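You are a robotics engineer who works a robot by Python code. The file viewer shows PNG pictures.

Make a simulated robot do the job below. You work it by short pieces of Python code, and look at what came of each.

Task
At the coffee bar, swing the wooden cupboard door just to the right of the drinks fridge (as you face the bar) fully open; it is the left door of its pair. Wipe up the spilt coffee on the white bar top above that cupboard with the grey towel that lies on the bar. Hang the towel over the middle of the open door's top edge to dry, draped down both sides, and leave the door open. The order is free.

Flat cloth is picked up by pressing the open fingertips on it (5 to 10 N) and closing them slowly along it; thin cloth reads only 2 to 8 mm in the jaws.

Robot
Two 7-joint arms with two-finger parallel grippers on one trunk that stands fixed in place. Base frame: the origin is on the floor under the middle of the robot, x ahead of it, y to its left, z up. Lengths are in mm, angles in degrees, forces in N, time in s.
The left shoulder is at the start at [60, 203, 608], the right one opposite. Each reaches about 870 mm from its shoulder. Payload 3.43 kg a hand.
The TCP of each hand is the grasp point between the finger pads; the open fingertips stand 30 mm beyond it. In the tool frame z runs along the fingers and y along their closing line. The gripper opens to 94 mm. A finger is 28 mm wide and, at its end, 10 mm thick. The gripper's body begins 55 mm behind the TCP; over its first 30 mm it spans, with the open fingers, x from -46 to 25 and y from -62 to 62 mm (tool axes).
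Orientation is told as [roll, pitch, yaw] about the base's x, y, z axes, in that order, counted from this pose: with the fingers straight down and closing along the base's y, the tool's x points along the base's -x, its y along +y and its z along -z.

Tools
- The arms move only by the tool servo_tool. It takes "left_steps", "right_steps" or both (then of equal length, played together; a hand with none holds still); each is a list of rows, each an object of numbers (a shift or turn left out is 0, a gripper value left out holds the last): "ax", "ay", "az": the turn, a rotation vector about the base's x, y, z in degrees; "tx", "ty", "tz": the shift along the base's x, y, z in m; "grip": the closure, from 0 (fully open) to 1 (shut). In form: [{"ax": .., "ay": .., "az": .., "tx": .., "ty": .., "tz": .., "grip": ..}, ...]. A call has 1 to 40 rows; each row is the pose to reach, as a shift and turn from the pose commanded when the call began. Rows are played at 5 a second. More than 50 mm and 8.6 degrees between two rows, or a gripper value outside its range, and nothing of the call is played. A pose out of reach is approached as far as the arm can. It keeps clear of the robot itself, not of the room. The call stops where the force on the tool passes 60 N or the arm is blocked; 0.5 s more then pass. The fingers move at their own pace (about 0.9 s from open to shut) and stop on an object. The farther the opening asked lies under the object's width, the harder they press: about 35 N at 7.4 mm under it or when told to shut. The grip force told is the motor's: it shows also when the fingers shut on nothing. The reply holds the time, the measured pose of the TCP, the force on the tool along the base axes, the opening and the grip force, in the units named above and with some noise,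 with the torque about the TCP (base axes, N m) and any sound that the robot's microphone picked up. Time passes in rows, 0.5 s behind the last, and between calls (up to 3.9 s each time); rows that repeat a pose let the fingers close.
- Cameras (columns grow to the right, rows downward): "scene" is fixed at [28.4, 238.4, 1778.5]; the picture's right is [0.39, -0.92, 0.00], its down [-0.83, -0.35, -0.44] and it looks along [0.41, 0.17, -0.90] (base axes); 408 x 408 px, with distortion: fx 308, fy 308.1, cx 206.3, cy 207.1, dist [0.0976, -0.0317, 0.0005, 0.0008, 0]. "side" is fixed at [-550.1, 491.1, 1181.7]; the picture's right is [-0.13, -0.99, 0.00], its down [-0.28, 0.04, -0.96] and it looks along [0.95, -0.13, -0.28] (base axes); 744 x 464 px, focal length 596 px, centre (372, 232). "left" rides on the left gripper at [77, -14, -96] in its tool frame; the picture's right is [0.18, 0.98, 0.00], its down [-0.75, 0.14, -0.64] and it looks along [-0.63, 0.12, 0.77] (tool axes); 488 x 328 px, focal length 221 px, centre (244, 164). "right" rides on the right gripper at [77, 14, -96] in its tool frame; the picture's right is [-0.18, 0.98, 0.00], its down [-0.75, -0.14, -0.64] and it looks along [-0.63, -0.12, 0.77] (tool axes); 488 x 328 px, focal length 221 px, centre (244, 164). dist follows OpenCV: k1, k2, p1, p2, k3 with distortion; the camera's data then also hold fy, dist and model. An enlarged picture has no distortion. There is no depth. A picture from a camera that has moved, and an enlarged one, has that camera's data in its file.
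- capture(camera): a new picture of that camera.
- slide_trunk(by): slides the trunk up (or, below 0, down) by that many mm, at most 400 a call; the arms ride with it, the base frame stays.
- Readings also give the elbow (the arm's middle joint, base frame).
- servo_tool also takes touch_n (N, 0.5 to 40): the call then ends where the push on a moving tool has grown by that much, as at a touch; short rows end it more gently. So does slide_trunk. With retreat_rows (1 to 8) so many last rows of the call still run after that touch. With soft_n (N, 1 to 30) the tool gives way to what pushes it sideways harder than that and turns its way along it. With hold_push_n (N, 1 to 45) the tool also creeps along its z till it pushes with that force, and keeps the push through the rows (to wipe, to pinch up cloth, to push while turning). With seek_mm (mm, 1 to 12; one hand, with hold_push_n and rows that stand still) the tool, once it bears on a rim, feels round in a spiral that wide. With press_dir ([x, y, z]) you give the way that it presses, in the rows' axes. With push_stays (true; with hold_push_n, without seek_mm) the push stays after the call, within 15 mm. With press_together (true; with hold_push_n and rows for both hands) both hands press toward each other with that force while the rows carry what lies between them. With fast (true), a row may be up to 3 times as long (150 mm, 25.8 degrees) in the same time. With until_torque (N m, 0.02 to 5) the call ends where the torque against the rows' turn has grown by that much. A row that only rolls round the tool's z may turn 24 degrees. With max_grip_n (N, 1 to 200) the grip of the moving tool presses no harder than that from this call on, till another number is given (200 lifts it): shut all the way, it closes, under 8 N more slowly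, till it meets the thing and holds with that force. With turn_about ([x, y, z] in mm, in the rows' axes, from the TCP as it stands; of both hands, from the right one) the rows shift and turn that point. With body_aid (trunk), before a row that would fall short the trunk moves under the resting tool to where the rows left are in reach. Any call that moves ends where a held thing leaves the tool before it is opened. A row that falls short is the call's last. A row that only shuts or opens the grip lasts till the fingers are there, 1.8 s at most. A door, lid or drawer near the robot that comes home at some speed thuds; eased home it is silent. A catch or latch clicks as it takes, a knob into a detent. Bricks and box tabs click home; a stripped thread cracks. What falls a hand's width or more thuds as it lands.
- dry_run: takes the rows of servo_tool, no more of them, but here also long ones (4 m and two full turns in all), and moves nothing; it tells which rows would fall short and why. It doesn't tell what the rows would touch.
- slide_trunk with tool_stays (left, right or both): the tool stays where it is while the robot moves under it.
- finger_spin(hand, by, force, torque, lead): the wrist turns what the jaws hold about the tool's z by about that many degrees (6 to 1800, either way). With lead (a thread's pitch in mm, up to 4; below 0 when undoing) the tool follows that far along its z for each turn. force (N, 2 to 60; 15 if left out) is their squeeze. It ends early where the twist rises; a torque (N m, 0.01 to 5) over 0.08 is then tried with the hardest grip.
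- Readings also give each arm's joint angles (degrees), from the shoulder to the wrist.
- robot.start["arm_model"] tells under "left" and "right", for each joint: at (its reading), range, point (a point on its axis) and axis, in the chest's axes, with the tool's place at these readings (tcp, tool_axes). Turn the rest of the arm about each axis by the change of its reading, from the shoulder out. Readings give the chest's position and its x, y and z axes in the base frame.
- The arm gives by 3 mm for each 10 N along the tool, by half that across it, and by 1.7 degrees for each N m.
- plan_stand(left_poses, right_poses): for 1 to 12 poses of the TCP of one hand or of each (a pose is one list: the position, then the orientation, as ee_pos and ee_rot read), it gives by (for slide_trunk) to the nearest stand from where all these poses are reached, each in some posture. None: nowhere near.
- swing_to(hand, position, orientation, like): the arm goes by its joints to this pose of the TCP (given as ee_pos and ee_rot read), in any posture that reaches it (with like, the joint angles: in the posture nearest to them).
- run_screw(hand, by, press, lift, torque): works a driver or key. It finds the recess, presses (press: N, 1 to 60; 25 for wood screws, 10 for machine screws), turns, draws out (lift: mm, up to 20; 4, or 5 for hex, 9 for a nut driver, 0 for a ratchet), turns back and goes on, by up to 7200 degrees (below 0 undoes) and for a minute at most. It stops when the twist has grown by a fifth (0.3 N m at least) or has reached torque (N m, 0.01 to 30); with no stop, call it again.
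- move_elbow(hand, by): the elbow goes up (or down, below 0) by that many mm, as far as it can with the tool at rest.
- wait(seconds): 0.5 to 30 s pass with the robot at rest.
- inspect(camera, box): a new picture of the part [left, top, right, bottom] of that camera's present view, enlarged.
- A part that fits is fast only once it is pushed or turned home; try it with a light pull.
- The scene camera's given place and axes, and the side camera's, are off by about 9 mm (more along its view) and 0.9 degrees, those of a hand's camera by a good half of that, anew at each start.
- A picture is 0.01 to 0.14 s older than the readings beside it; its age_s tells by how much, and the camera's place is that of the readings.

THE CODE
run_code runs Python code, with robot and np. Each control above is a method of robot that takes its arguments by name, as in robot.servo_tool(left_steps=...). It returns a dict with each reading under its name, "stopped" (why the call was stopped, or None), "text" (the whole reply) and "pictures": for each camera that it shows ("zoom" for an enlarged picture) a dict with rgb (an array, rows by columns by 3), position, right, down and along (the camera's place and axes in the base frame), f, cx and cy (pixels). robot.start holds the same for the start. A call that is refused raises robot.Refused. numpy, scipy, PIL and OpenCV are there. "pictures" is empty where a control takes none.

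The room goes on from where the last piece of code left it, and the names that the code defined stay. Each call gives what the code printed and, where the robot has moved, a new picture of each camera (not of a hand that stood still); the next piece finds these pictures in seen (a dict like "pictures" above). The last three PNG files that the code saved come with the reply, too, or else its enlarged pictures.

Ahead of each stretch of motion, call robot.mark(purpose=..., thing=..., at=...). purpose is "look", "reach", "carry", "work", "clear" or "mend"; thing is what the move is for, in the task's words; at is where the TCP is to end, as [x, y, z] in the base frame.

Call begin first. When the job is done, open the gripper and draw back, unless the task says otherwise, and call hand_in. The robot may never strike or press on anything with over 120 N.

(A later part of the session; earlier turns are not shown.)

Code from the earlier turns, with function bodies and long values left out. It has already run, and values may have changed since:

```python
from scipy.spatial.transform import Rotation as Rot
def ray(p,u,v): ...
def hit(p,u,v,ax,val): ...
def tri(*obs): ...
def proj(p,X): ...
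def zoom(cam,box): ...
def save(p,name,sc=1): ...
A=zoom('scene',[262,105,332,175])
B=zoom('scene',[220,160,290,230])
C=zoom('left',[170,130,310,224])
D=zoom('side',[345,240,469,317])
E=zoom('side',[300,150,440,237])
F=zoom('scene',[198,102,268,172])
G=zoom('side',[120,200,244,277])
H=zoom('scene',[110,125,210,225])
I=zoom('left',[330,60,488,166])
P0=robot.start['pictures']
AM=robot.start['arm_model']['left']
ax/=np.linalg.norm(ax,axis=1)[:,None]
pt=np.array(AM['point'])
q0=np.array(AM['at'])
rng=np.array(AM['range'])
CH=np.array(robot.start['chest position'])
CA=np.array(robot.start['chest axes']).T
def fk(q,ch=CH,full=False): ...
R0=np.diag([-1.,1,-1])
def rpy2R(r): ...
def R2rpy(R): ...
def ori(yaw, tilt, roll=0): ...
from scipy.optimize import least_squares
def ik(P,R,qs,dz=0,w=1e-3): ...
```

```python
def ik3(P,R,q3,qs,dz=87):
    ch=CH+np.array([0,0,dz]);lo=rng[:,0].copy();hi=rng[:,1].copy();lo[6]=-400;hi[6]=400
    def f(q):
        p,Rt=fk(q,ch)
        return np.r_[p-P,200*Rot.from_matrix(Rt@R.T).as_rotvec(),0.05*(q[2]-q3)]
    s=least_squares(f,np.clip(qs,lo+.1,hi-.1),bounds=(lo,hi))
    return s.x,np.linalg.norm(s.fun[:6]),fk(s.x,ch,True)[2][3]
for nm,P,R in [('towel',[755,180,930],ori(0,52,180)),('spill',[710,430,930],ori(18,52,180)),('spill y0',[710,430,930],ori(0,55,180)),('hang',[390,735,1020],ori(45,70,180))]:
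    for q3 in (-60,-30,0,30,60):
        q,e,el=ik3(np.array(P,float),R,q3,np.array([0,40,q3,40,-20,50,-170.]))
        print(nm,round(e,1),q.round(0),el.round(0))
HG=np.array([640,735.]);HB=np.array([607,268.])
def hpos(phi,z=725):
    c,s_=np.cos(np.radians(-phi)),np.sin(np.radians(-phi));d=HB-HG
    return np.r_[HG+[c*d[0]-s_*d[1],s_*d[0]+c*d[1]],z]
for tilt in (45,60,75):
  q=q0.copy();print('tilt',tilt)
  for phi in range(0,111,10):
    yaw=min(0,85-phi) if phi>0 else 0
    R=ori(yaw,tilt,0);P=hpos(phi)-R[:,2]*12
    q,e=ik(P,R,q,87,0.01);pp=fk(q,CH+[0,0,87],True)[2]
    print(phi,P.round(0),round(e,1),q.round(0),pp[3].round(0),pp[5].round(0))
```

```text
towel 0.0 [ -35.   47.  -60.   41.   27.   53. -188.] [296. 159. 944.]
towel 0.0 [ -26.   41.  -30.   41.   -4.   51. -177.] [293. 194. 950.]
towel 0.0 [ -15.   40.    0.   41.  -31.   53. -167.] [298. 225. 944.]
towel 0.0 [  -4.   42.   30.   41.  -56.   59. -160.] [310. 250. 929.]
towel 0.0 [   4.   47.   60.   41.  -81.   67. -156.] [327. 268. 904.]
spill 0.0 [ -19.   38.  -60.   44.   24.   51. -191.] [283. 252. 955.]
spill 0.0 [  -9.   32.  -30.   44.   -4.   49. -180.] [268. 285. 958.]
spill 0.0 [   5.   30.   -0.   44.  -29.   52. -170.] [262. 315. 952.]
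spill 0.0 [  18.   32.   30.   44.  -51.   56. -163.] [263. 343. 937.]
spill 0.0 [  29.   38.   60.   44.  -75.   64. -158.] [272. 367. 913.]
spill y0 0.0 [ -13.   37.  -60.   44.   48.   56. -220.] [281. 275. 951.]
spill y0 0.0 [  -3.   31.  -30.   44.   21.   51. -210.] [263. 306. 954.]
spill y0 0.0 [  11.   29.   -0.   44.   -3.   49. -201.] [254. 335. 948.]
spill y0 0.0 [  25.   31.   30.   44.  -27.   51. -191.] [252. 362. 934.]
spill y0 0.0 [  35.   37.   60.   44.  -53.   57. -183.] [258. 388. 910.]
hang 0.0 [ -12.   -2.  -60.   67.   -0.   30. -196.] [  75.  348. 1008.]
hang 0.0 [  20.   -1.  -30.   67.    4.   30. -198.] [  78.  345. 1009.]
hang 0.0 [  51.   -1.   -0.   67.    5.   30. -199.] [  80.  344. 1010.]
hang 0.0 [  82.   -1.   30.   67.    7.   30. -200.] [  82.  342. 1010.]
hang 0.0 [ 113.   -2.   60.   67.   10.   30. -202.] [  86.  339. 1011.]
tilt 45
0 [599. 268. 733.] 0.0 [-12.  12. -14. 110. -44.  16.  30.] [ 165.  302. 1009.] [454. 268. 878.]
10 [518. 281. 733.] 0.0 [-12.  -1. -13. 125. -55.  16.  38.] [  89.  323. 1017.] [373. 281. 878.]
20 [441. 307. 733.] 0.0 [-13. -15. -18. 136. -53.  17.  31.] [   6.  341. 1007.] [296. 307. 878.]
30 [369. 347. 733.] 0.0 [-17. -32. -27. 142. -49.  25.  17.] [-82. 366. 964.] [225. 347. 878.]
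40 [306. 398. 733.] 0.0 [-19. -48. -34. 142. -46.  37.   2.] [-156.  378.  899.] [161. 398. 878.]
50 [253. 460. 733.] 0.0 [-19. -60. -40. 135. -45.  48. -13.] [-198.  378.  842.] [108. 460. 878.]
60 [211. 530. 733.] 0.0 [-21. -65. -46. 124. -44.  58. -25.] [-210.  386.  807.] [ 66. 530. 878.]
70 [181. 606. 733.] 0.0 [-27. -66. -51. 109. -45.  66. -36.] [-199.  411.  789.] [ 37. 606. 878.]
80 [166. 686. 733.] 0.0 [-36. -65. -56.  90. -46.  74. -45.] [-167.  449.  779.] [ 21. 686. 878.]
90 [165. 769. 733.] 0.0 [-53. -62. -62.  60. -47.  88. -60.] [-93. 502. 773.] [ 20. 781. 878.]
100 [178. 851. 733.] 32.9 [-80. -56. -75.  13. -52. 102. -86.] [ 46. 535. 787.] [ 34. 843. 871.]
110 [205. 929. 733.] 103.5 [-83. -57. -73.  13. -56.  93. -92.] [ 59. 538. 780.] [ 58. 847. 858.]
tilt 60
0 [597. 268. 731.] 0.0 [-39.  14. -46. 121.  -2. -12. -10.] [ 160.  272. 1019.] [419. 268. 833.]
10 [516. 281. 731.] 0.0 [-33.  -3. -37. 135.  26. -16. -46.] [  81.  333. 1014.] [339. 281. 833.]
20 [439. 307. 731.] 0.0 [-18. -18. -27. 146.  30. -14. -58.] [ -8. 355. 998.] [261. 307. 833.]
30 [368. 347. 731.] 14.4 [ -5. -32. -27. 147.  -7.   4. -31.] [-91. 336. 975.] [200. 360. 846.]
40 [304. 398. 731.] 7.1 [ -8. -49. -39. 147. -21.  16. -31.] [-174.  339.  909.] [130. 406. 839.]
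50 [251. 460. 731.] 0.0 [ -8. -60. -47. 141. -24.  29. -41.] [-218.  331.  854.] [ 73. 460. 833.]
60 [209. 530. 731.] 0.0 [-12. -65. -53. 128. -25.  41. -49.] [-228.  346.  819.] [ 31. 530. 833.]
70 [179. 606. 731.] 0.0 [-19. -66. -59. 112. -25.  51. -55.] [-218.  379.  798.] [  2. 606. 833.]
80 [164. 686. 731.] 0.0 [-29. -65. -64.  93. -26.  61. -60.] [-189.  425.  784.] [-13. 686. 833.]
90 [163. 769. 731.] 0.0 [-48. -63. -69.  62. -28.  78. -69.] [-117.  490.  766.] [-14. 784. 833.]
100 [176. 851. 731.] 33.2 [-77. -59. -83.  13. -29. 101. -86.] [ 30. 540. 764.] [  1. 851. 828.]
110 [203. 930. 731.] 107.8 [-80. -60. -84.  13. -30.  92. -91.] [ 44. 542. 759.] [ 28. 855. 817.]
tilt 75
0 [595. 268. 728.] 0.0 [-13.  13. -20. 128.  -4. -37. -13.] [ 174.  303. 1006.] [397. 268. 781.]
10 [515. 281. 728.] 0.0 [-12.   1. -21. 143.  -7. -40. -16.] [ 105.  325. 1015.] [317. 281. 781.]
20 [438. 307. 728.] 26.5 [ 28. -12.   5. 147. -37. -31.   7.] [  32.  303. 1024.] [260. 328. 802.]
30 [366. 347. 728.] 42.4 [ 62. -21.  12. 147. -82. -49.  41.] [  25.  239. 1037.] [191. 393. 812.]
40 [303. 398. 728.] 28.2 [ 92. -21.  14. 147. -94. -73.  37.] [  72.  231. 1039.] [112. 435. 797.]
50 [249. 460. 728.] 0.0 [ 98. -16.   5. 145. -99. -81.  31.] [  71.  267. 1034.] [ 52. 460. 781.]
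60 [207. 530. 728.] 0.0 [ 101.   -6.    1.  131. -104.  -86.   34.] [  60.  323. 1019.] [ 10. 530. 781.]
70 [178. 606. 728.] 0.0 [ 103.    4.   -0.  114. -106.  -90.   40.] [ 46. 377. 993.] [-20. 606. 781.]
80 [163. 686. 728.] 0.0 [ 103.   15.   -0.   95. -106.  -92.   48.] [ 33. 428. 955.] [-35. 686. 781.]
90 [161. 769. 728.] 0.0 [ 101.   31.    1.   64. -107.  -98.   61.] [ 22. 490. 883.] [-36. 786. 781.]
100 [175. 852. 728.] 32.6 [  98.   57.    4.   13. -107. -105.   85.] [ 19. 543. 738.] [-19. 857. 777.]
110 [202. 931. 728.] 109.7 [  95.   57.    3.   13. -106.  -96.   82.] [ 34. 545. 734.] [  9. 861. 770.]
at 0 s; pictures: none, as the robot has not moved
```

```python
from scipy.interpolate import PchipInterpolator, CubicSpline
from scipy.spatial.transform import Slerp
last=robot.start
cmdP=np.array(last['left_ee_pos'],float);cmdR=rpy2R(last['left_ee_rot'])
def mkrows(poses,P=None,R=None):
    P=cmdP if P is None else P;R=cmdR if R is None else R
    rows=[]
    for p,r,g in poses:
        t=(np.array(p)-P)/1000;a=Rot.from_matrix(r@R.T).as_rotvec(degrees=True)
        d=dict(tx=float(t[0]),ty=float(t[1]),tz=float(t[2]),ax=float(a[0]),ay=float(a[1]),az=float(a[2]))
        if g is not None: d['grip']=float(np.clip(g,0,1))
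        rows.append(d)
    return rows
def path(W,n=None,v=35,w=7,ease=True):
    # W rows: x,y,z,yaw,tilt,roll,(grip)
    W=np.array(W,float)
    seg=[max(np.linalg.norm(W[i+1,:3]-W[i,:3])/v,np.linalg.norm(W[i+1,3:6]-W[i,3:6])/w,0.2) for i in range(len(W)-1)]
    s=np.r_[0,np.cumsum(seg)];f=PchipInterpolator(s,W)
    ss=np.linspace(0,s[-1],400);X=f(ss);Rs=[ori(*x[3:6]) for x in X]
    c=np.r_[0,np.cumsum([max(np.linalg.norm(X[i+1,:3]-X[i,:3])/v,Rot.from_matrix(Rs[i+1]@Rs[i].T).magnitude()*57.3/w,1e-6) for i in range(399)])]
    if n is None: n=int(np.ceil(c[-1]))+(2 if ease else 0)
    wt=np.ones(n)
    if ease and n>=4: wt[0]=wt[-1]=.35;wt[1]=wt[-2]=.75
    u=np.cumsum(wt)/wt.sum()*c[-1];Y=f(np.interp(u,c,ss))
    return [(y[:3],ori(*y[3:6]),(y[6] if len(y)>6 else None)) for y in Y]
def show(r):
    print('stopped',r['stopped'],'t',r['t'])
    for k in ('left_ee_pos','left_ee_rot','left_ft_force','left_wrist_torque','left_grip_width','left_grip_force','left_joint angles','left_elbow','trunk travel left (down, up)'): print(' ',k,r.get(k))
def go(poses,sync=False,**kw):
    global cmdP,cmdR,last
    r=robot.servo_tool(left_steps=mkrows(poses),**kw);last=r
    if r['stopped'] or sync: cmdP=np.array(r['left_ee_pos'],float);cmdR=rpy2R(r['left_ee_rot'])
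    else: cmdP=np.array(poses[-1][0],float);cmdR=poses[-1][1]
    print('\n'.join(l for l in r['text'].split('\n') if not l.startswith(('right_','chest axes'))))
    return r
def dry(poses):
    print(robot.dry_run(left_steps=mkrows(poses))['text'])
T=50
Rg=ori(0,T,0);Pg=hpos(0,720)-Rg[:,2]*14;print(Pg)
pre=path([[*cmdP,0,0,0,0],[535,268,745,0,T,0,0.45]])
arc=[(hpos(p,720)-ori(-p*.5,T,0)[:,2]*14,ori(-p*.5,T,0),None) for p in range(0,71,5)]
print(len(pre));dry(pre+arc)
q=q0.copy()
for p,r,g in pre+arc:
    q,e=ik(p,r,q,0,0.01);print(p.round(0),round(e,1),q.round(0),fk(q,CH,True)[2][3].round(0))
Z=zoom('left',[110,70,370,245]);save(Z,'a.png',2.5)
```

```text
[596.2753778  268.         728.99902654]
10
every row is in reach
[430. 206. 880.] 0.0 [-22.  11.   2.  64. -21. 111.  18.] [152. 279. 932.]
[440. 212. 868.] 0.0 [-22.   8.   1.  70. -22. 103.  17.] [138. 288. 934.]
[453. 220. 850.] 0.0 [-21.   5.   1.  77. -23.  93.  17.] [121. 297. 935.]
[467. 228. 833.] 0.0 [-20.   2.  -0.  84. -25.  82.  17.] [105. 305. 935.]
[480. 236. 816.] 0.0 [-19.  -1.  -1.  91. -26.  72.  17.] [ 91. 312. 934.]
[493. 244. 798.] 0.0 [-18.  -3.  -2.  97. -29.  61.  18.] [ 80. 317. 933.]
[507. 251. 781.] 0.0 [-16.  -4.  -4. 103. -31.  50.  19.] [ 72. 320. 933.]
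[520. 259. 764.] 0.0 [-15.  -5.  -5. 109. -36.  39.  22.] [ 68. 323. 932.]
[530. 265. 751.] 0.0 [-13.  -5.  -6. 112. -40.  30.  26.] [ 68. 323. 932.]
[535. 268. 745.] 0.0 [-12.  -5.  -6. 114. -43.  26.  28.] [ 69. 323. 932.]
[596. 268. 729.] 0.0 [-10.   6.  -7. 105. -41.  23.  25.] [131. 311. 928.]
[556. 273. 729.] 0.0 [-10.  -1.  -7. 112. -37.  22.  19.] [ 91. 320. 931.]
[516. 282. 729.] 0.0 [-12.  -8. -11. 118. -31.  22.  10.] [ 50. 330. 929.]
[477. 294. 729.] 0.0 [-16. -15. -16. 123. -27.  23.   2.] [  9. 343. 919.]
[439. 309. 729.] 0.0 [-20. -23. -21. 127. -24.  27.  -6.] [-31. 359. 902.]
[402. 328. 729.] 0.0 [-22. -31. -25. 129. -23.  32. -12.] [-69. 375. 878.]
[368. 350. 729.] 0.0 [-24. -38. -28. 129. -23.  38. -19.] [-103.  389.  849.]
[335. 375. 729.] 0.0 [-25. -45. -31. 128. -23.  45. -25.] [-130.  398.  820.]
[304. 402. 729.] 0.0 [-26. -50. -34. 125. -23.  53. -31.] [-150.  405.  792.]
[277. 432. 729.] 0.0 [-27. -55. -37. 121. -23.  61. -37.] [-163.  411.  769.]
[251. 465. 729.] 0.0 [-29. -58. -40. 115. -23.  68. -43.] [-168.  419.  751.]
[229. 499. 729.] 0.0 [-31. -59. -43. 108. -24.  76. -48.] [-167.  428.  737.]
[210. 535. 729.] 0.0 [-34. -60. -46.  99. -24.  83. -54.] [-159.  441.  729.]
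[194. 573. 729.] 0.0 [-39. -60. -49.  90. -26.  91. -59.] [-144.  456.  723.]
[181. 612. 729.] 0.0 [-44. -58. -53.  78. -27.  99. -65.] [-121.  475.  720.]
at 0 s; pictures: scene, side, a.png
```

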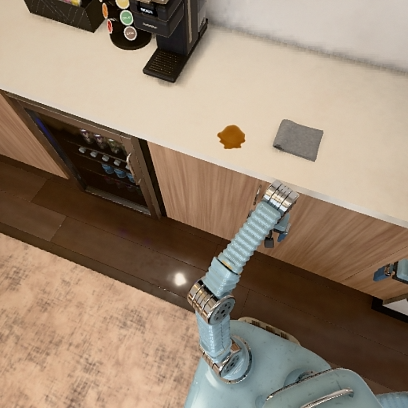

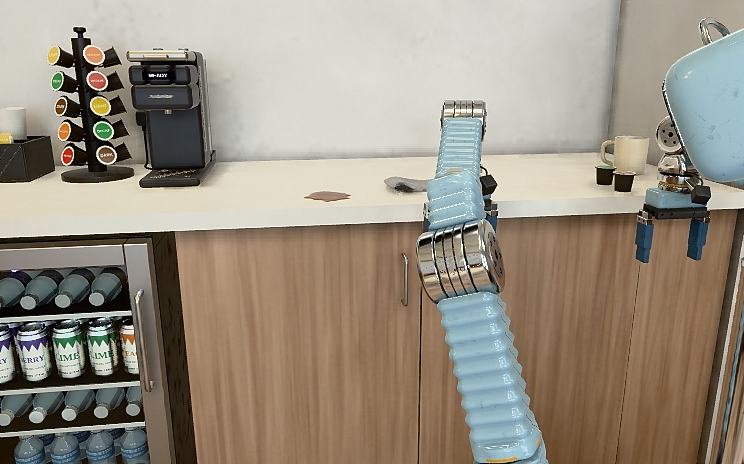

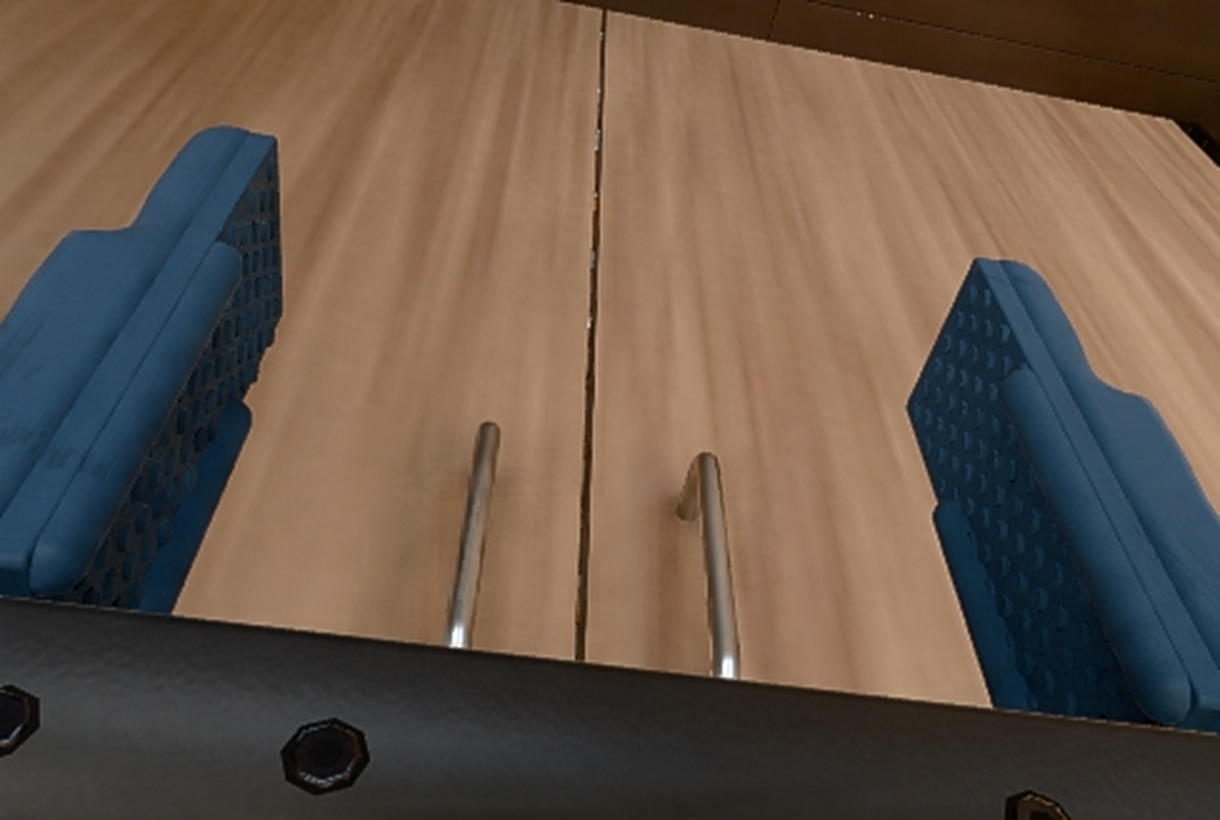

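```python
Rs=rpy2R(robot.start['left_ee_rot']);Ps=np.array(robot.start['left_ee_pos'])
for t in ([14,-47,30],[-14,-47,30],[14,47,30],[-14,47,30]): print(t,proj(Z,Ps+Rs@t)*2.5)
robot.mark(purpose='reach',thing='cupboard door handle',at=[596,268,729])
pre=path([[*cmdP,0,0,0,0],[548,268,738,0,T,0,0.45]])
r=go(pre)
L1=r['pictures']['left']
Z1=zoom('left',[150,60,340,230]);save(Z1,'a.png',2.5)
```

```text
[14, -47, 30] [297.31608494 134.60106643]
[-14, -47, 30] [300.91823888 313.64310452]
[14, 47, 30] [980.27862881 252.78902007]
[-14, 47, 30] [909.41023927 406.94800658]
t: 3.1
left_ee_pos: [546.2, 267.4, 739.3]
left_ee_rot: [-0.1, -50.1, 0.0]
left_ft_force: [-0.1, 0.3, 0.0]
left_wrist_torque: [0.0, -0.02, 0.03]
left_grip_width: 52.8
left_grip_force: 0.0
left_joint angles: [-11.2, -3.5, -6.0, 114.5, -44.7, 24.2, 29.3]
left_elbow: [78.8, 323.3, 930.5]
left joints allow a turn about the tool's z of: [200.0, -140.0]
trunk travel left (down, up): [-163.0, 87.0]
chest position: [4.2, 0.2, 614.3]
Traceback (most recent call last):
  File "code10", line 7, in <module>
    L1=r['pictures']['left']
       ~~~~~~~~~~~~~^^^^^^^^
KeyError: 'left'
at 3 s; pictures: scene, left, side
```

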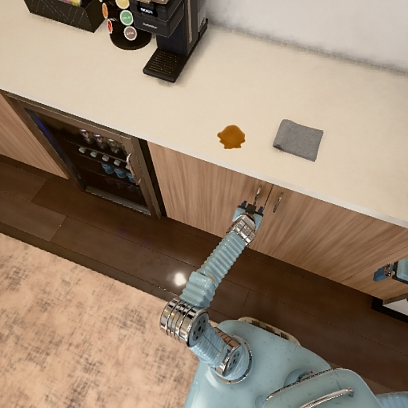

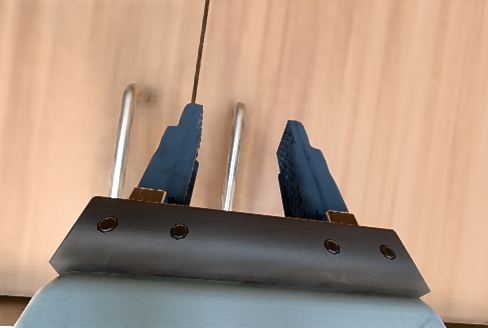

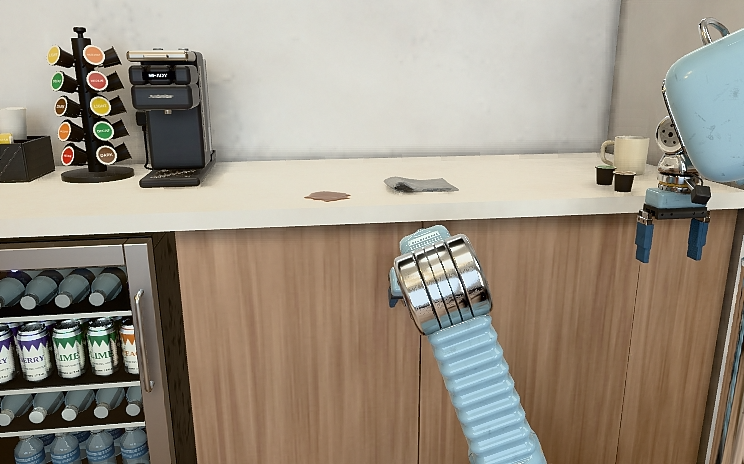

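```python
L1=seen['left']
Z1=zoom('left',[100,60,300,194]);save(Z1,'a.png',2.5)
E2=zoom('side',[360,150,484,227]);save(E2,'b.png',2)
B2=zoom('scene',[225,165,295,235]);save(B2,'c.png',2)
```

```text
at 3 s; pictures: a.png, b.png, c.png
```

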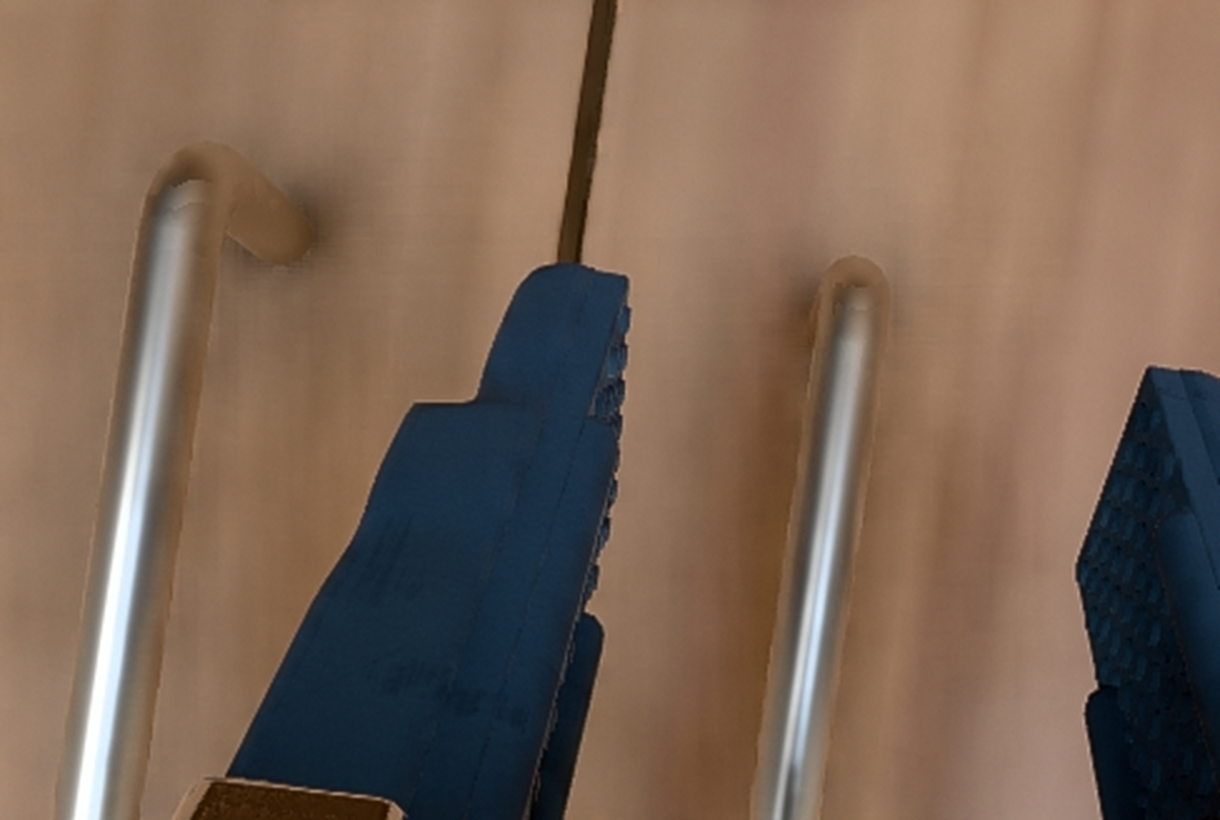

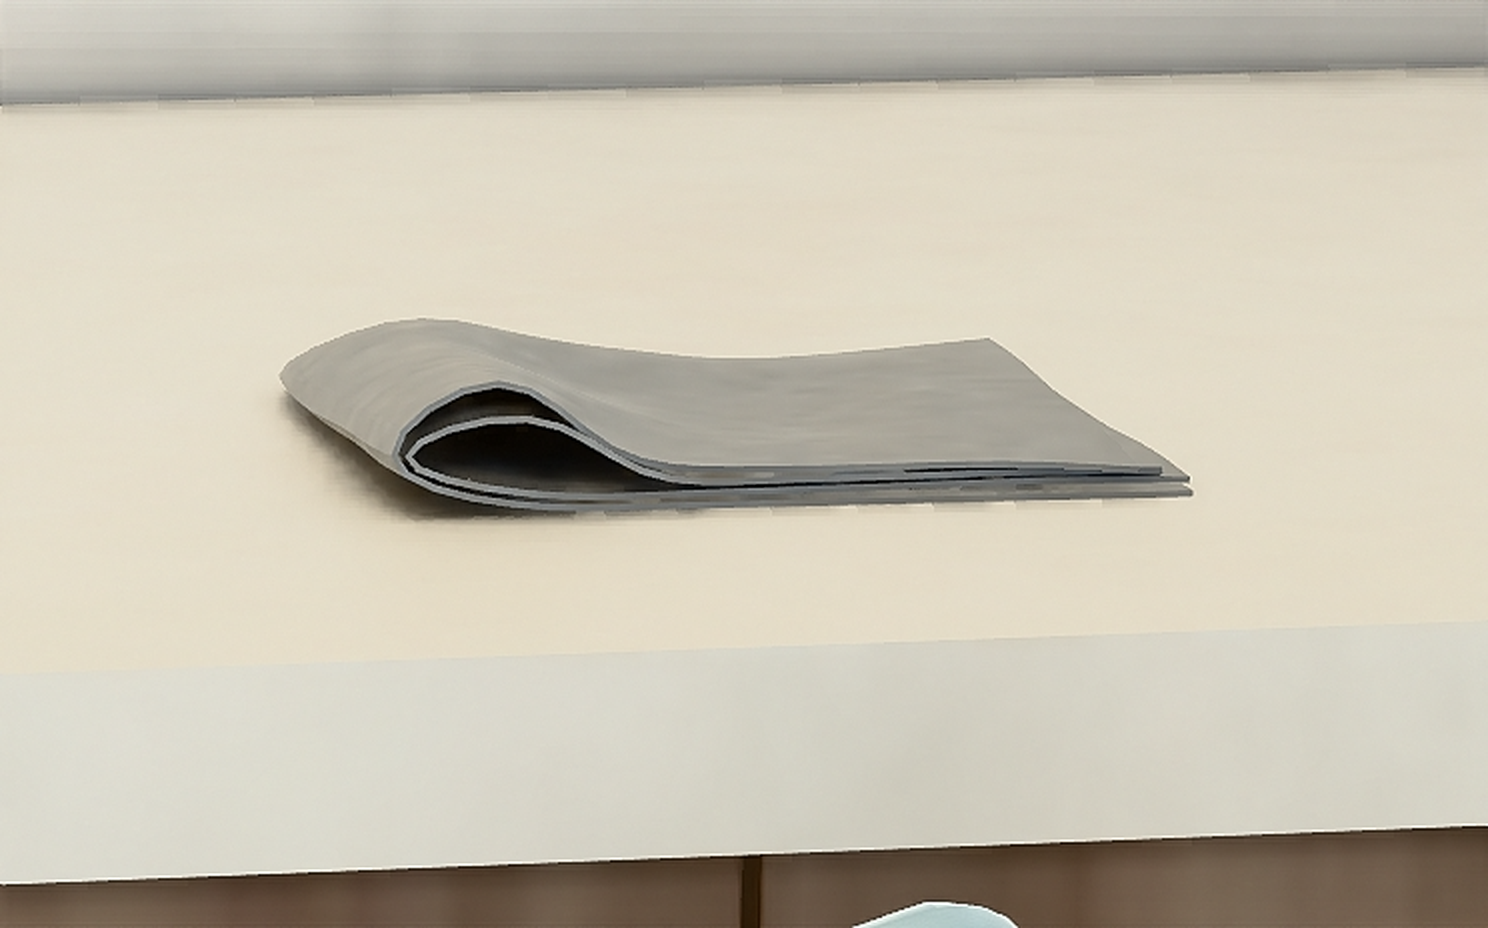

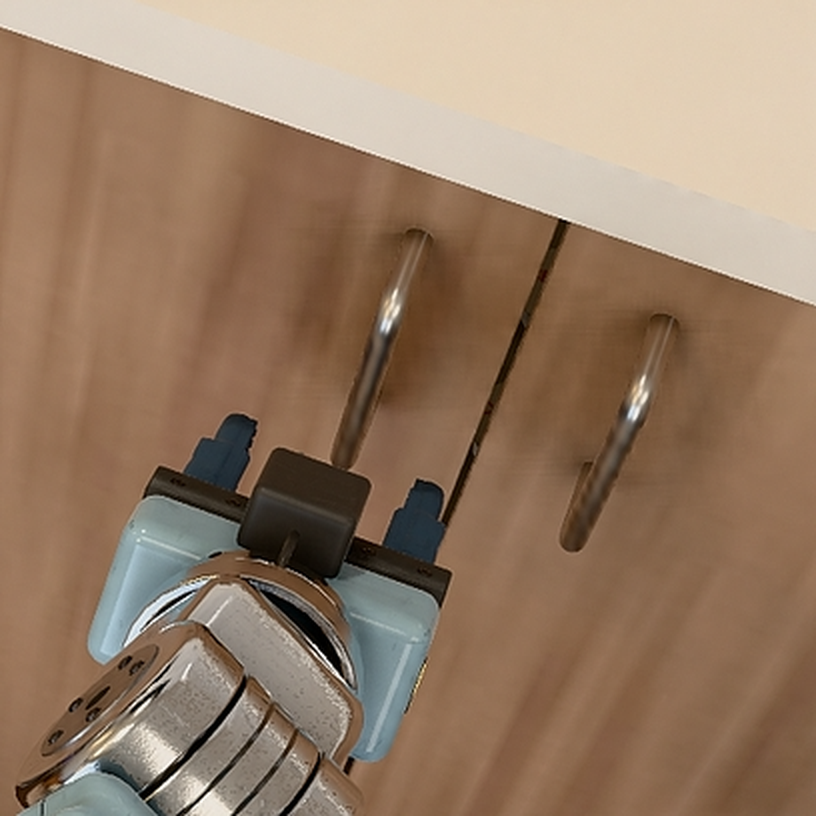

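```python
print('L corner',tri((C,631/2,270/2),(Z1,855/2.5,290/2.5)))
print('R corner',tri((C,307/2,225/2),(Z1,190/2.5,185/2.5)))
print('L foot',tri((C,602/2,345/2),(Z1,842/2.5,318/2.5)))
print('R foot',tri((C,295/2,303/2),(Z1,283/2.5,233/2.5)))
print('L corner w scene',tri((Z1,855/2.5,290/2.5),(B2,342/2,457/2)))
print('R corner w scene',tri((Z1,190/2.5,185/2.5),(B2,573/2,538/2)))
for x in (605,612):
    print(x,hit(Z1,850/2.5,330/2.5,0,x),hit(Z1,790/2.5,815/2.5,0,x),hit(Z1,754/2.5,815/2.5,0,x),hit(Z1,826/2.5,815/2.5,0,x))
print('gap',hit(Z1,604/2.5,0,0,640),hit(Z1,570/2.5,260/2.5,0,640))
Rc=rpy2R(last['left_ee_rot']);Pc=np.array(last['left_ee_pos'])
for t in ([14,-26.4,30],[14,26.4,30],[-14,26.4,30]): print(t,proj(Z1,Pc+Rc@t)*2.5)
for t in ([-14,-30.4,30],[-14,30.4,30]): print(t,proj(B2,Pc+Rc@t)*2)
for (u,v) in [(560,1),(605,11),(1170,119)]:
    print('door bottom',hit(Z,u/2.5,v/2.5,0,640))
print(hit(P0['left'],32,31,0,640))
print('hinge line',hit(I,610/2,655/2,0,640),hit(G,493/1.5,282/1.5,0,640),hit(P0['side'],197,463,0,640),hit(H,300/2,127/2,0,640),hit(H,467/2,747/2,0,640))
print('gap side',hit(E2,751/2,860/2,0,640),hit(B2,562/2,221/2,0,640))
```

```text
L corner (array([589.6, 262.3, 697.6]), [0.1, 0.1])
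R corner (array([589.7, 182.4, 698.5]), [0.6, 0.6])
L foot (array([619.6, 262.3, 694. ]), [0.6, 0.6])
R foot (array([619.4, 182.5, 695.1]), [1.3, 1.3])
L corner w scene (array([604.1, 269.2, 693.7]), [5.9, 5.9])
R corner w scene (array([598.1, 187.7, 698.9]), [7.7, 7.7])
605 [605.         263.41153528 699.0589316 ] [605.         264.70003114 765.46420611] [605.         259.87339542 766.0791689 ] [605.         269.55647863 764.845445  ]
612 [612.         263.84516478 697.4319465 ] [612.         265.18305533 766.38287776] [612.         260.17138977 767.02141524] [612.         270.22567551 765.74039634]
gap [640.         219.52171634 645.77698673] [640.         220.11345816 687.42574365]
[14, -26.4, 30] [657.91580102 295.97349727]
[14, 26.4, 30] [1159.26590238  380.95712972]
[-14, 26.4, 30] [1085.2517592   587.28194341]
[-14, -30.4, 30] [444.38346361 511.27813013]
[-14, 30.4, 30] [266.72018978 446.540656  ]
door bottom [640.         180.19918262  44.67217572]
door bottom [640.         220.21186888  48.15496008]
door bottom [640.         759.10004879  44.61832161]
[ 640.         -566.67025165   32.78032494]
hinge line [640.         756.40588581 524.60095752] [640.         733.3417971  847.52794905] [640.         733.87477733 300.41229388] [640.         742.60265782 816.18090681] [640.         743.91781989 102.66088919]
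gap side [640.         226.01118928 849.48441043] [640.         234.55393862 820.18545589]
at 3 s; pictures: none, as the robot has not moved
```

```python
S3=zoom('side',[610,195,734,272]);save(S3,'a.png',1.5)
S4=zoom('scene',[338,235,408,305]);save(S4,'b.png',2)
r=robot.capture(camera='right');print(r['right_ee_pos'],r['right_ee_rot'],r['left_ee_pos'],r['left_ee_rot'])
```

```text
Traceback (most recent call last):
  File "code13", line 4, in <module>
    r=robot.capture(camera='right');print(r['right_ee_pos'],r['right_ee_rot'],r['left_ee_pos'],r['left_ee_rot'])
                                          ~^^^^^^^^^^^^^^^^
KeyError: 'right_ee_pos'
at 3 s; pictures: a.png, b.png
```

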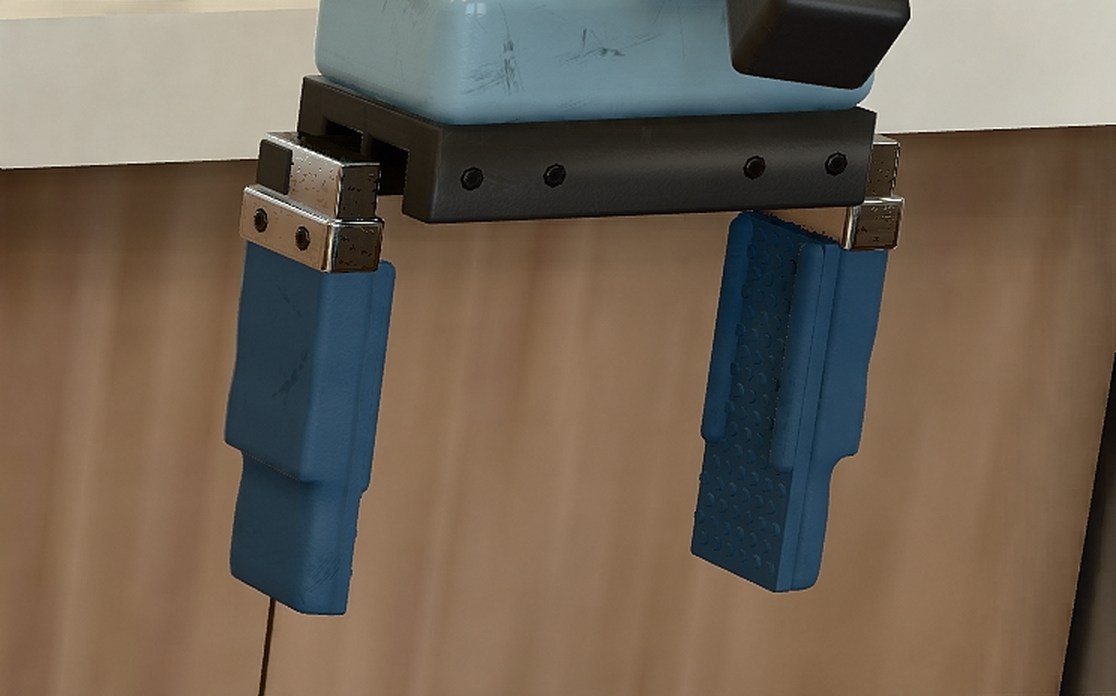

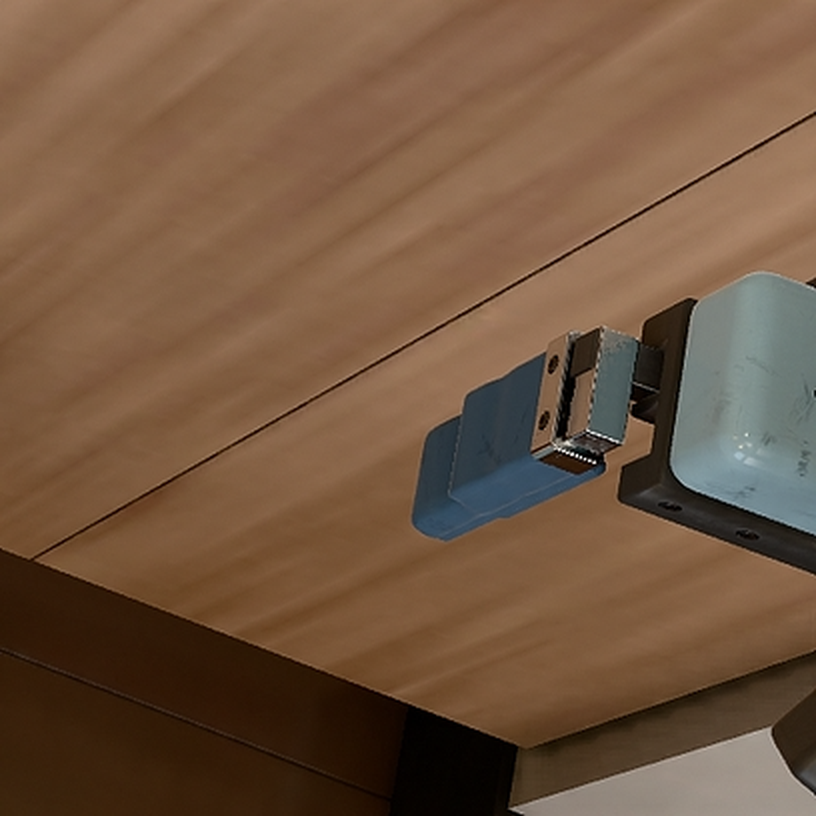

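```python
PR=np.array(robot.start['right_ee_pos']);RR=rpy2R(robot.start['right_ee_rot'])
def corr(p,e):
    M=np.array([p['right'],p['down'],p['along']]).T
    M2=M@Rot.from_rotvec(np.radians(e[3:])).as_matrix()
    q=dict(p);q['position']=p['position']+M@e[:3];q['right'],q['down'],q['along']=M2.T
    return q
known=[('left',Z,2.5,276,137,Ps+Rs@[14,-47,30]),('left',Z,2.5,282,315,Ps+Rs@[-14,-47,30]),('left',Z,2.5,974,258,Ps+Rs@[14,47,30]),('left',Z,2.5,907,406,Ps+Rs@[-14,47,30]),
('left',Z1,2.5,628,276,Pc+Rc@[14,-26.4,30]),('left',Z1,2.5,1149,366,Pc+Rc@[14,26.4,30]),('left',Z1,2.5,1076,570,Pc+Rc@[-14,26.4,30]),
('scene',B2,2,254,416,Pc+Rc@[-14,26.4,30]),('scene',B2,2,416,478,Pc+Rc@[-14,-26.4,30]),
('scene',S4,2,446,541,PR+RR@[14,47,30]),
('side',S3,1.5,346,614,PR+RR@[14,47,30]),('side',S3,1.5,777,592,PR+RR@[14,-47,30]),('side',S3,1.5,691,553,PR+RR@[-14,-47,30])]
free={
'htop':[('side',D,1.5,526,133),('scene',B,2,476,298)],
'Lfoot':[('side',D,1.5,522,550),('left',C,2,602,345),('left',Z1,2.5,842,318)],
'Lcorn':[('side',D,1.5,545,586),('left',C,2,631,272),('left',Z1,2.5,855,290),('scene',B2,2,342,457)],
'Rcorn':[('left',C,2,307,226),('left',Z1,2.5,192,183),('scene',B2,2,573,538)],
'Rfoot':[('left',C,2,295,303),('left',Z1,2.5,283,233),('scene',B2,2,590,470)],
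'hingeb':[('left',I,2,188,221),('scene',H,2,467,747)],
'fcorn':[('side',G,1.5,243,398),('scene',H,2,170,117)],
'ffoot':[('left',I,2,812,613),('scene',H,2,247,443)],
'sp1':[('side',E,1.5,33,381),('scene',F,2,222,385)],
'sp2':[('side',E,1.5,205,413),('scene',F,2,312,541)],
'sp3':[('side',E,1.5,402,386),('scene',F,2,505,528)],
'tnf':[('side',E,1.5,743,303),('scene',A,2,130,468)],
'tfr':[('side',E2,2,989,338),('scene',A,2,710,301)],
'tnr':[('side',E2,2,1161,468),('scene',A,2,595,631)],
'tnb':[('side',E2,2,1193,492),('scene',A,2,616,662)],
'rdoorb':[('left',P0['left'],1,32,31),('scene',S4,2,524,748)],
}
cams=['scene','side','left']
def BA():
    names=list(free)
    X0=np.array([tri(*[(p,u/s,v/s) for c,p,s,u,v in free[n]])[0] for n in names])
    def f(x):
        e={c:x[6*i:6*i+6] for i,c in enumerate(cams)};X=x[18:].reshape(-1,3);res=[]
        for c in cams:
            k=0.55 if c=='left' else 1
            res+=list(e[c]/(k*np.array([5,5,9,.55,.55,.55])))
        def ob(c,p,s,u,v,P):
            q=corr(p,e[c]);d=np.linalg.norm(P-q['position'])
            return list((proj(q,P)-[u/s,v/s])/p['f']*d/(0.7+d*0.0008))
        for o in known: res+=ob(*o)
        for n,P in zip(names,X):
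            for o in free[n]: res+=ob(*o,P)
        return np.array(res)
    s=least_squares(f,np.r_[np.zeros(18),X0.ravel()],loss='soft_l1')
    return {c:s.x[6*i:6*i+6] for i,c in enumerate(cams)},dict(zip(names,s.x[18:].reshape(-1,3))),s
ERR,PTS,s=BA()
for c in cams: print(c,ERR[c].round(2))
for n in PTS: print(n,PTS[n].round(1))
print(s.fun.round(1))
```

```text
scene [-0.3   0.26 -9.83 -0.43  0.24  0.44]
side [ 2.14 -1.84 -1.06  0.61  0.15  0.26]
left [ 1.31 -1.16  2.23 -0.53  0.15 -0.07]
htop [621.4 264.3 799.1]
Lfoot [621.6 264.8 694.6]
Lcorn [592.6 264.7 697.6]
Rcorn [592.5 184.9 698.6]
Rfoot [620.6 185.9 696.3]
hingeb [628.2 731.2 106.8]
fcorn [594.4 772.2 853.3]
ffoot [593.6 798.4 547.6]
sp1 [687.9 466.3 913.8]
sp2 [645.2 421.9 912.9]
sp3 [671.  369.7 912.9]
tnf [710.1 272.  924.4]
tfr [840.1 128.6 918.2]
tnr [709.9 131.1 918.1]
tnb [705.5 123.7 913.9]
rdoorb [ 625.7 -499.3  109.8]
[-0.1  0.1 -1.1 -0.8  0.4  0.8  0.4 -0.4 -0.1  1.1  0.3  0.5  0.5 -0.4
  0.4 -1.8  0.5 -0.2  0.3 -1.7  0.3 -1.   0.  -1.6 -0.9 -0.3  1.2  1.6
 -0.1  1.3 -0.4  2.   1.1  0.7 -0.7 -0.8  0.2  0.2  1.   0.  -0.2  0.1
 -0.3 -0.2  0.2  0.  -0.1 -0.1 -0.2 -0.   0.2  0.  -0.3 -0.1 -0.2 -0.2
 -0.4 -0.2  0.4  0.1  0.2  0.1  0.1  0.4 -0.3 -0.2 -0.5 -0.1  1.6  0.6
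 -0.7 -0.3  0.1 -0.1  0.  -0.   0.  -0.1 -0.4 -0.1  0.4  0.2 -0.   0.
 -0.   0.1  0.1  0.  -0.1 -0.1  0.9  0.2 -0.7 -0.4  0.2  0.  -0.1 -0.1
  0.   0.  -0.  -0.   0.   0.  -0.  -0.  -1.1 -0.1  0.6  0.4  0.2  0.
 -0.1 -0.1 -0.   0.1 -0.1  0.2]
at 3 s; pictures: none, as the robot has not moved
```

```python
def cc(p,c): return corr(p,ERR[c])
Z1c=cc(Z1,'left');Cc=cc(C,'left')
def plane(p,a,b):
    o,d1=ray(p,*a);o,d2=ray(p,*b);n=np.cross(d1,d2);return o,n/np.linalg.norm(n)
for x in (586,590,594):
    print(x,'L',hit(Z1c,850/2.5,330/2.5,0,x).round(1),hit(Z1c,790/2.5,815/2.5,0,x).round(1),hit(Cc,635/2,300/2,0,x).round(1),hit(Cc,660/2,560/2,0,x).round(1),hit(cc(D,'side'),549/1.5,400/1.5,0,x).round(1))
print('gap',hit(Z1c,604/2.5,0,0,622),hit(cc(E2,'side'),751/2,860/2,0,622),hit(cc(B2,'scene'),562/2,221/2,0,622))
print('hinge',hit(cc(I,'left'),610/2,655/2,0,622),hit(cc(G,'side'),493/1.5,282/1.5,0,622),hit(cc(P0['side'],'side'),197,463,0,622),hit(cc(H,'scene'),300/2,127/2,0,622),hit(cc(H,'scene'),467/2,747/2,0,622))
Fc=cc(F,'scene');Ac=cc(A,'scene')
print('edge',hit(Fc,0,583/2,2,913),hit(Fc,690/2,815/2,2,913))
print('edge low',hit(cc(E,'side'),0,606/1.5,0,598),hit(cc(E,'side'),0,465/1.5,0,598))
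for nm,(u,v),z in [('near fold',(130,468),924),('far fold',(233,180),920),('far right top',(710,301),920),('near right top',(595,632),919),('near right bot',(616,663),914)]:
    print(nm,hit(Ac,u/2,v/2,2,z).round(0))
for (u,v) in [(222,385),(340,275),(410,261),(480,300),(548,375),(552,447),(505,528),(312,541),(248,455)]:
    print('spill',hit(Fc,u/2,v/2,2,913).round(0))
```

```text
586 L [586.  264.1 704.1] [586.  265.3 762.8] [586.  263.5 715.4] [586.  264.1 791.4] [586.  265.2 746.1]
590 L [590.  264.4 703.2] [590.  265.6 763.4] [590.  264.8 710.9] [590.  265.3 788.1] [590.  264.5 744.6]
594 L [594.  264.6 702.3] [594.  265.9 763.9] [594.  266.  706.4] [594.  266.6 784.9] [594.  263.7 743. ]
gap [622.         224.79144435 655.4017497 ] [622.         224.73034537 869.41404774] [622.         224.76192673 835.97143052]
hinge [622.         719.40024837 558.79997547] [622.         723.24986557 869.14717866] [622.         723.80439227 336.31473529] [622.         723.3095534  837.30293036] [622.         726.2571643  123.92573606]
edge [596.14341278 500.34033922 913.        ] [596.43120337 287.69571086 913.        ]
edge low [598.         478.1348601  876.56659118] [598.         476.83121241 912.54206808]
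near fold [710. 272. 924.]
far fold [829. 275. 920.]
far right top [838. 129. 920.]
near right top [709. 132. 919.]
near right bot [705. 123. 914.]
spill [688. 466. 913.]
spill [742. 448. 913.]
spill [755. 430. 913.]
spill [749. 405. 913.]
spill [729. 376. 913.]
spill [704. 366. 913.]
spill [671. 369. 913.]
spill [645. 421. 913.]
spill [667. 450. 913.]
at 3 s; pictures: none, as the robot has not moved
```

```python
HG=np.array([626,722.]);HB=np.array([590,265.])
Pg=hpos(0,735)-Rg[:,2]*12
robot.mark(purpose='reach',thing='cupboard door handle',at=list(Pg.round(0)))
cmdP=np.array(last['left_ee_pos'],float)
ps=path([[*cmdP,0,T,0,0.45],[*Pg,0,T,0,0.6]],n=4)+[(Pg,Rg,1.0)]
r=go(ps,max_grip_n=28)
```

```text
t: 5.4
left_ee_pos: [580.9, 264.5, 741.2]
left_ee_rot: [0.0, -50.1, 0.1]
left_ft_force: [0.2, -0.4, -0.5]
left_wrist_torque: [0.03, -0.04, 0.09]
left_grip_width: 13.4
left_grip_force: 22.1
left_joint angles: [-11.3, 2.1, -6.4, 107.9, -42.4, 24.6, 27.3]
left_elbow: [107.7, 315.1, 930.2]
left joints allow a turn about the tool's z of: [200.0, -140.0]
trunk travel left (down, up): [-163.0, 87.0]
chest position: [4.3, 0.2, 614.3]
at 5 s; pictures: scene, left, side
```

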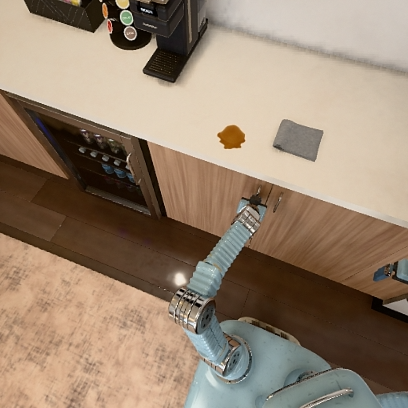

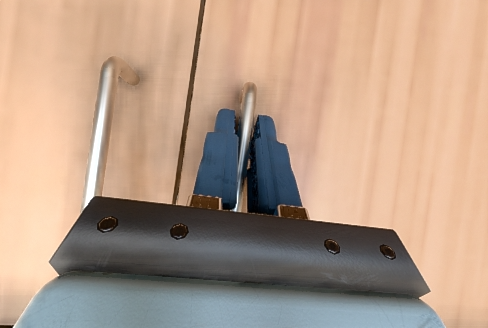

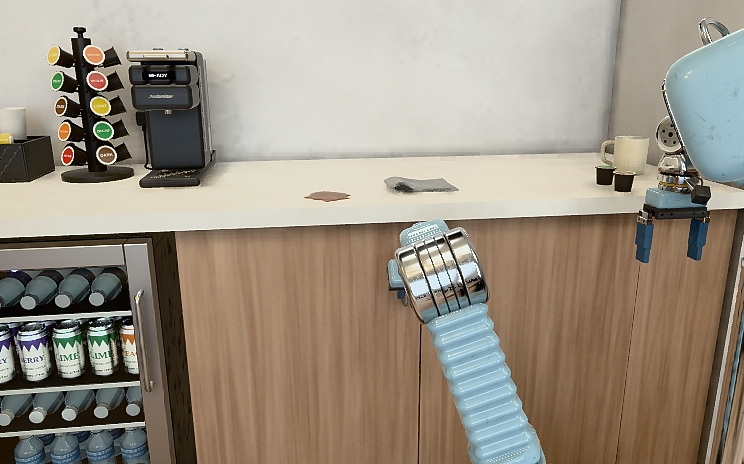

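```python
def arcpose(p,k=.5):
    R=ori(-p*k,T,0);return (hpos(p,735)-R[:,2]*12,R,None)
phis=np.cumsum([.4,.8,1.3,2,2.5,3,3,3,3,3,3,3,3,2.5,1.5])
ps=[arcpose(p) for p in phis]
robot.mark(purpose='work',thing='cupboard door',at=list(ps[-1][0].round(0)))
print(phis[-1],ps[-1][0])
r=go(ps,soft_n=8,sync=True)
```

```text
35.0 [325.61902015 371.06051555 742.71345132]
t: 8.9
left_ee_pos: [322.8, 369.1, 741.7]
left_ee_rot: [-0.2, -49.9, -17.6]
left_ft_force: [-4.6, -5.6, 1.8]
left_wrist_torque: [0.08, -0.08, -0.08]
left_grip_width: 13.2
left_grip_force: 21.9
left_joint angles: [-23.2, -47.1, -28.3, 128.3, -21.6, 47.8, -24.9]
left_elbow: [-141.4, 392.0, 812.4]
left joints allow a turn about the tool's z of: [190.0, -270.0]
trunk travel left (down, up): [-163.0, 87.0]
chest position: [4.2, -0.4, 613.9]
at 9 s; pictures: scene, left, side
```

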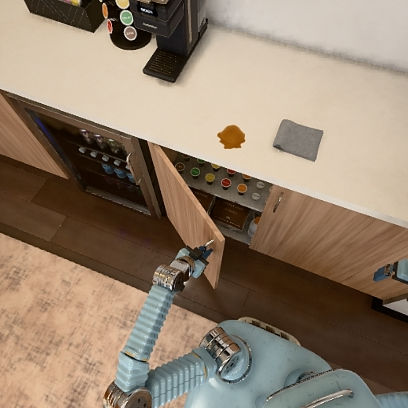

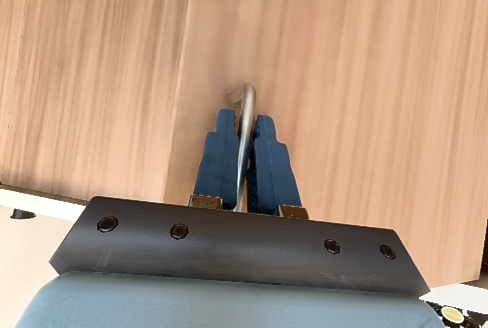

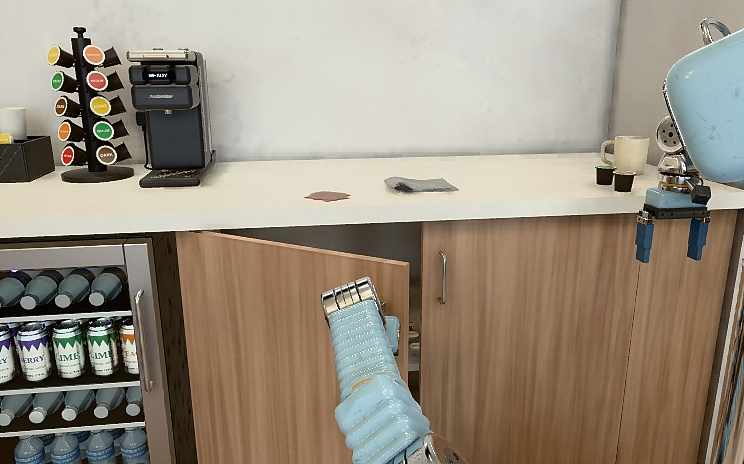

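```python
HG=np.array([622,723.])
Rn=ori(-17.5,T,0);bar=cmdP+Rn[:,2]*12
rad=np.linalg.norm(bar[:2]-HG)+1.0;a0=np.arctan2(*(bar[:2]-HG)[::-1]);print(rad)
cmdP=cmdP+[0.7,0.8,0]
ps=[]
for d in np.cumsum([1.2,2.3,3,3,3,3,3,3,3,3,3,2.7,2,1.2,.6]):
    a=a0-np.radians(d);R=ori(-17.5-d*0.42,T,0)
    ps.append((np.r_[HG+rad*np.array([np.cos(a),np.sin(a)]),bar[2]]-R[:,2]*12,R,None))
print(d,ps[-1][0])
robot.mark(purpose='work',thing='cupboard door',at=list(ps[-1][0].round(0)))
r=go(ps,soft_n=8,sync=True)
```

```text
460.95724787524017
37.00000000000001 [166.72708898 617.714879   741.7       ]
t: 12.4
left_ee_pos: [165.9, 618.5, 742.5]
left_ee_rot: [0.7, -50.7, -33.1]
left_ft_force: [-6.7, -1.7, 1.6]
left_wrist_torque: [0.16, -0.33, -0.19]
left_grip_width: 8.8
left_grip_force: 31.7
left_joint angles: [-41.4, -58.5, -51.8, 76.6, -25.9, 99.2, -65.8]
left_elbow: [-132.4, 466.6, 725.0]
left joints allow a turn about the tool's z of: [120.0, -290.0]
trunk travel left (down, up): [-163.0, 87.0]
chest position: [4.0, 0.0, 613.9]
at 12 s; pictures: scene, left, side
```

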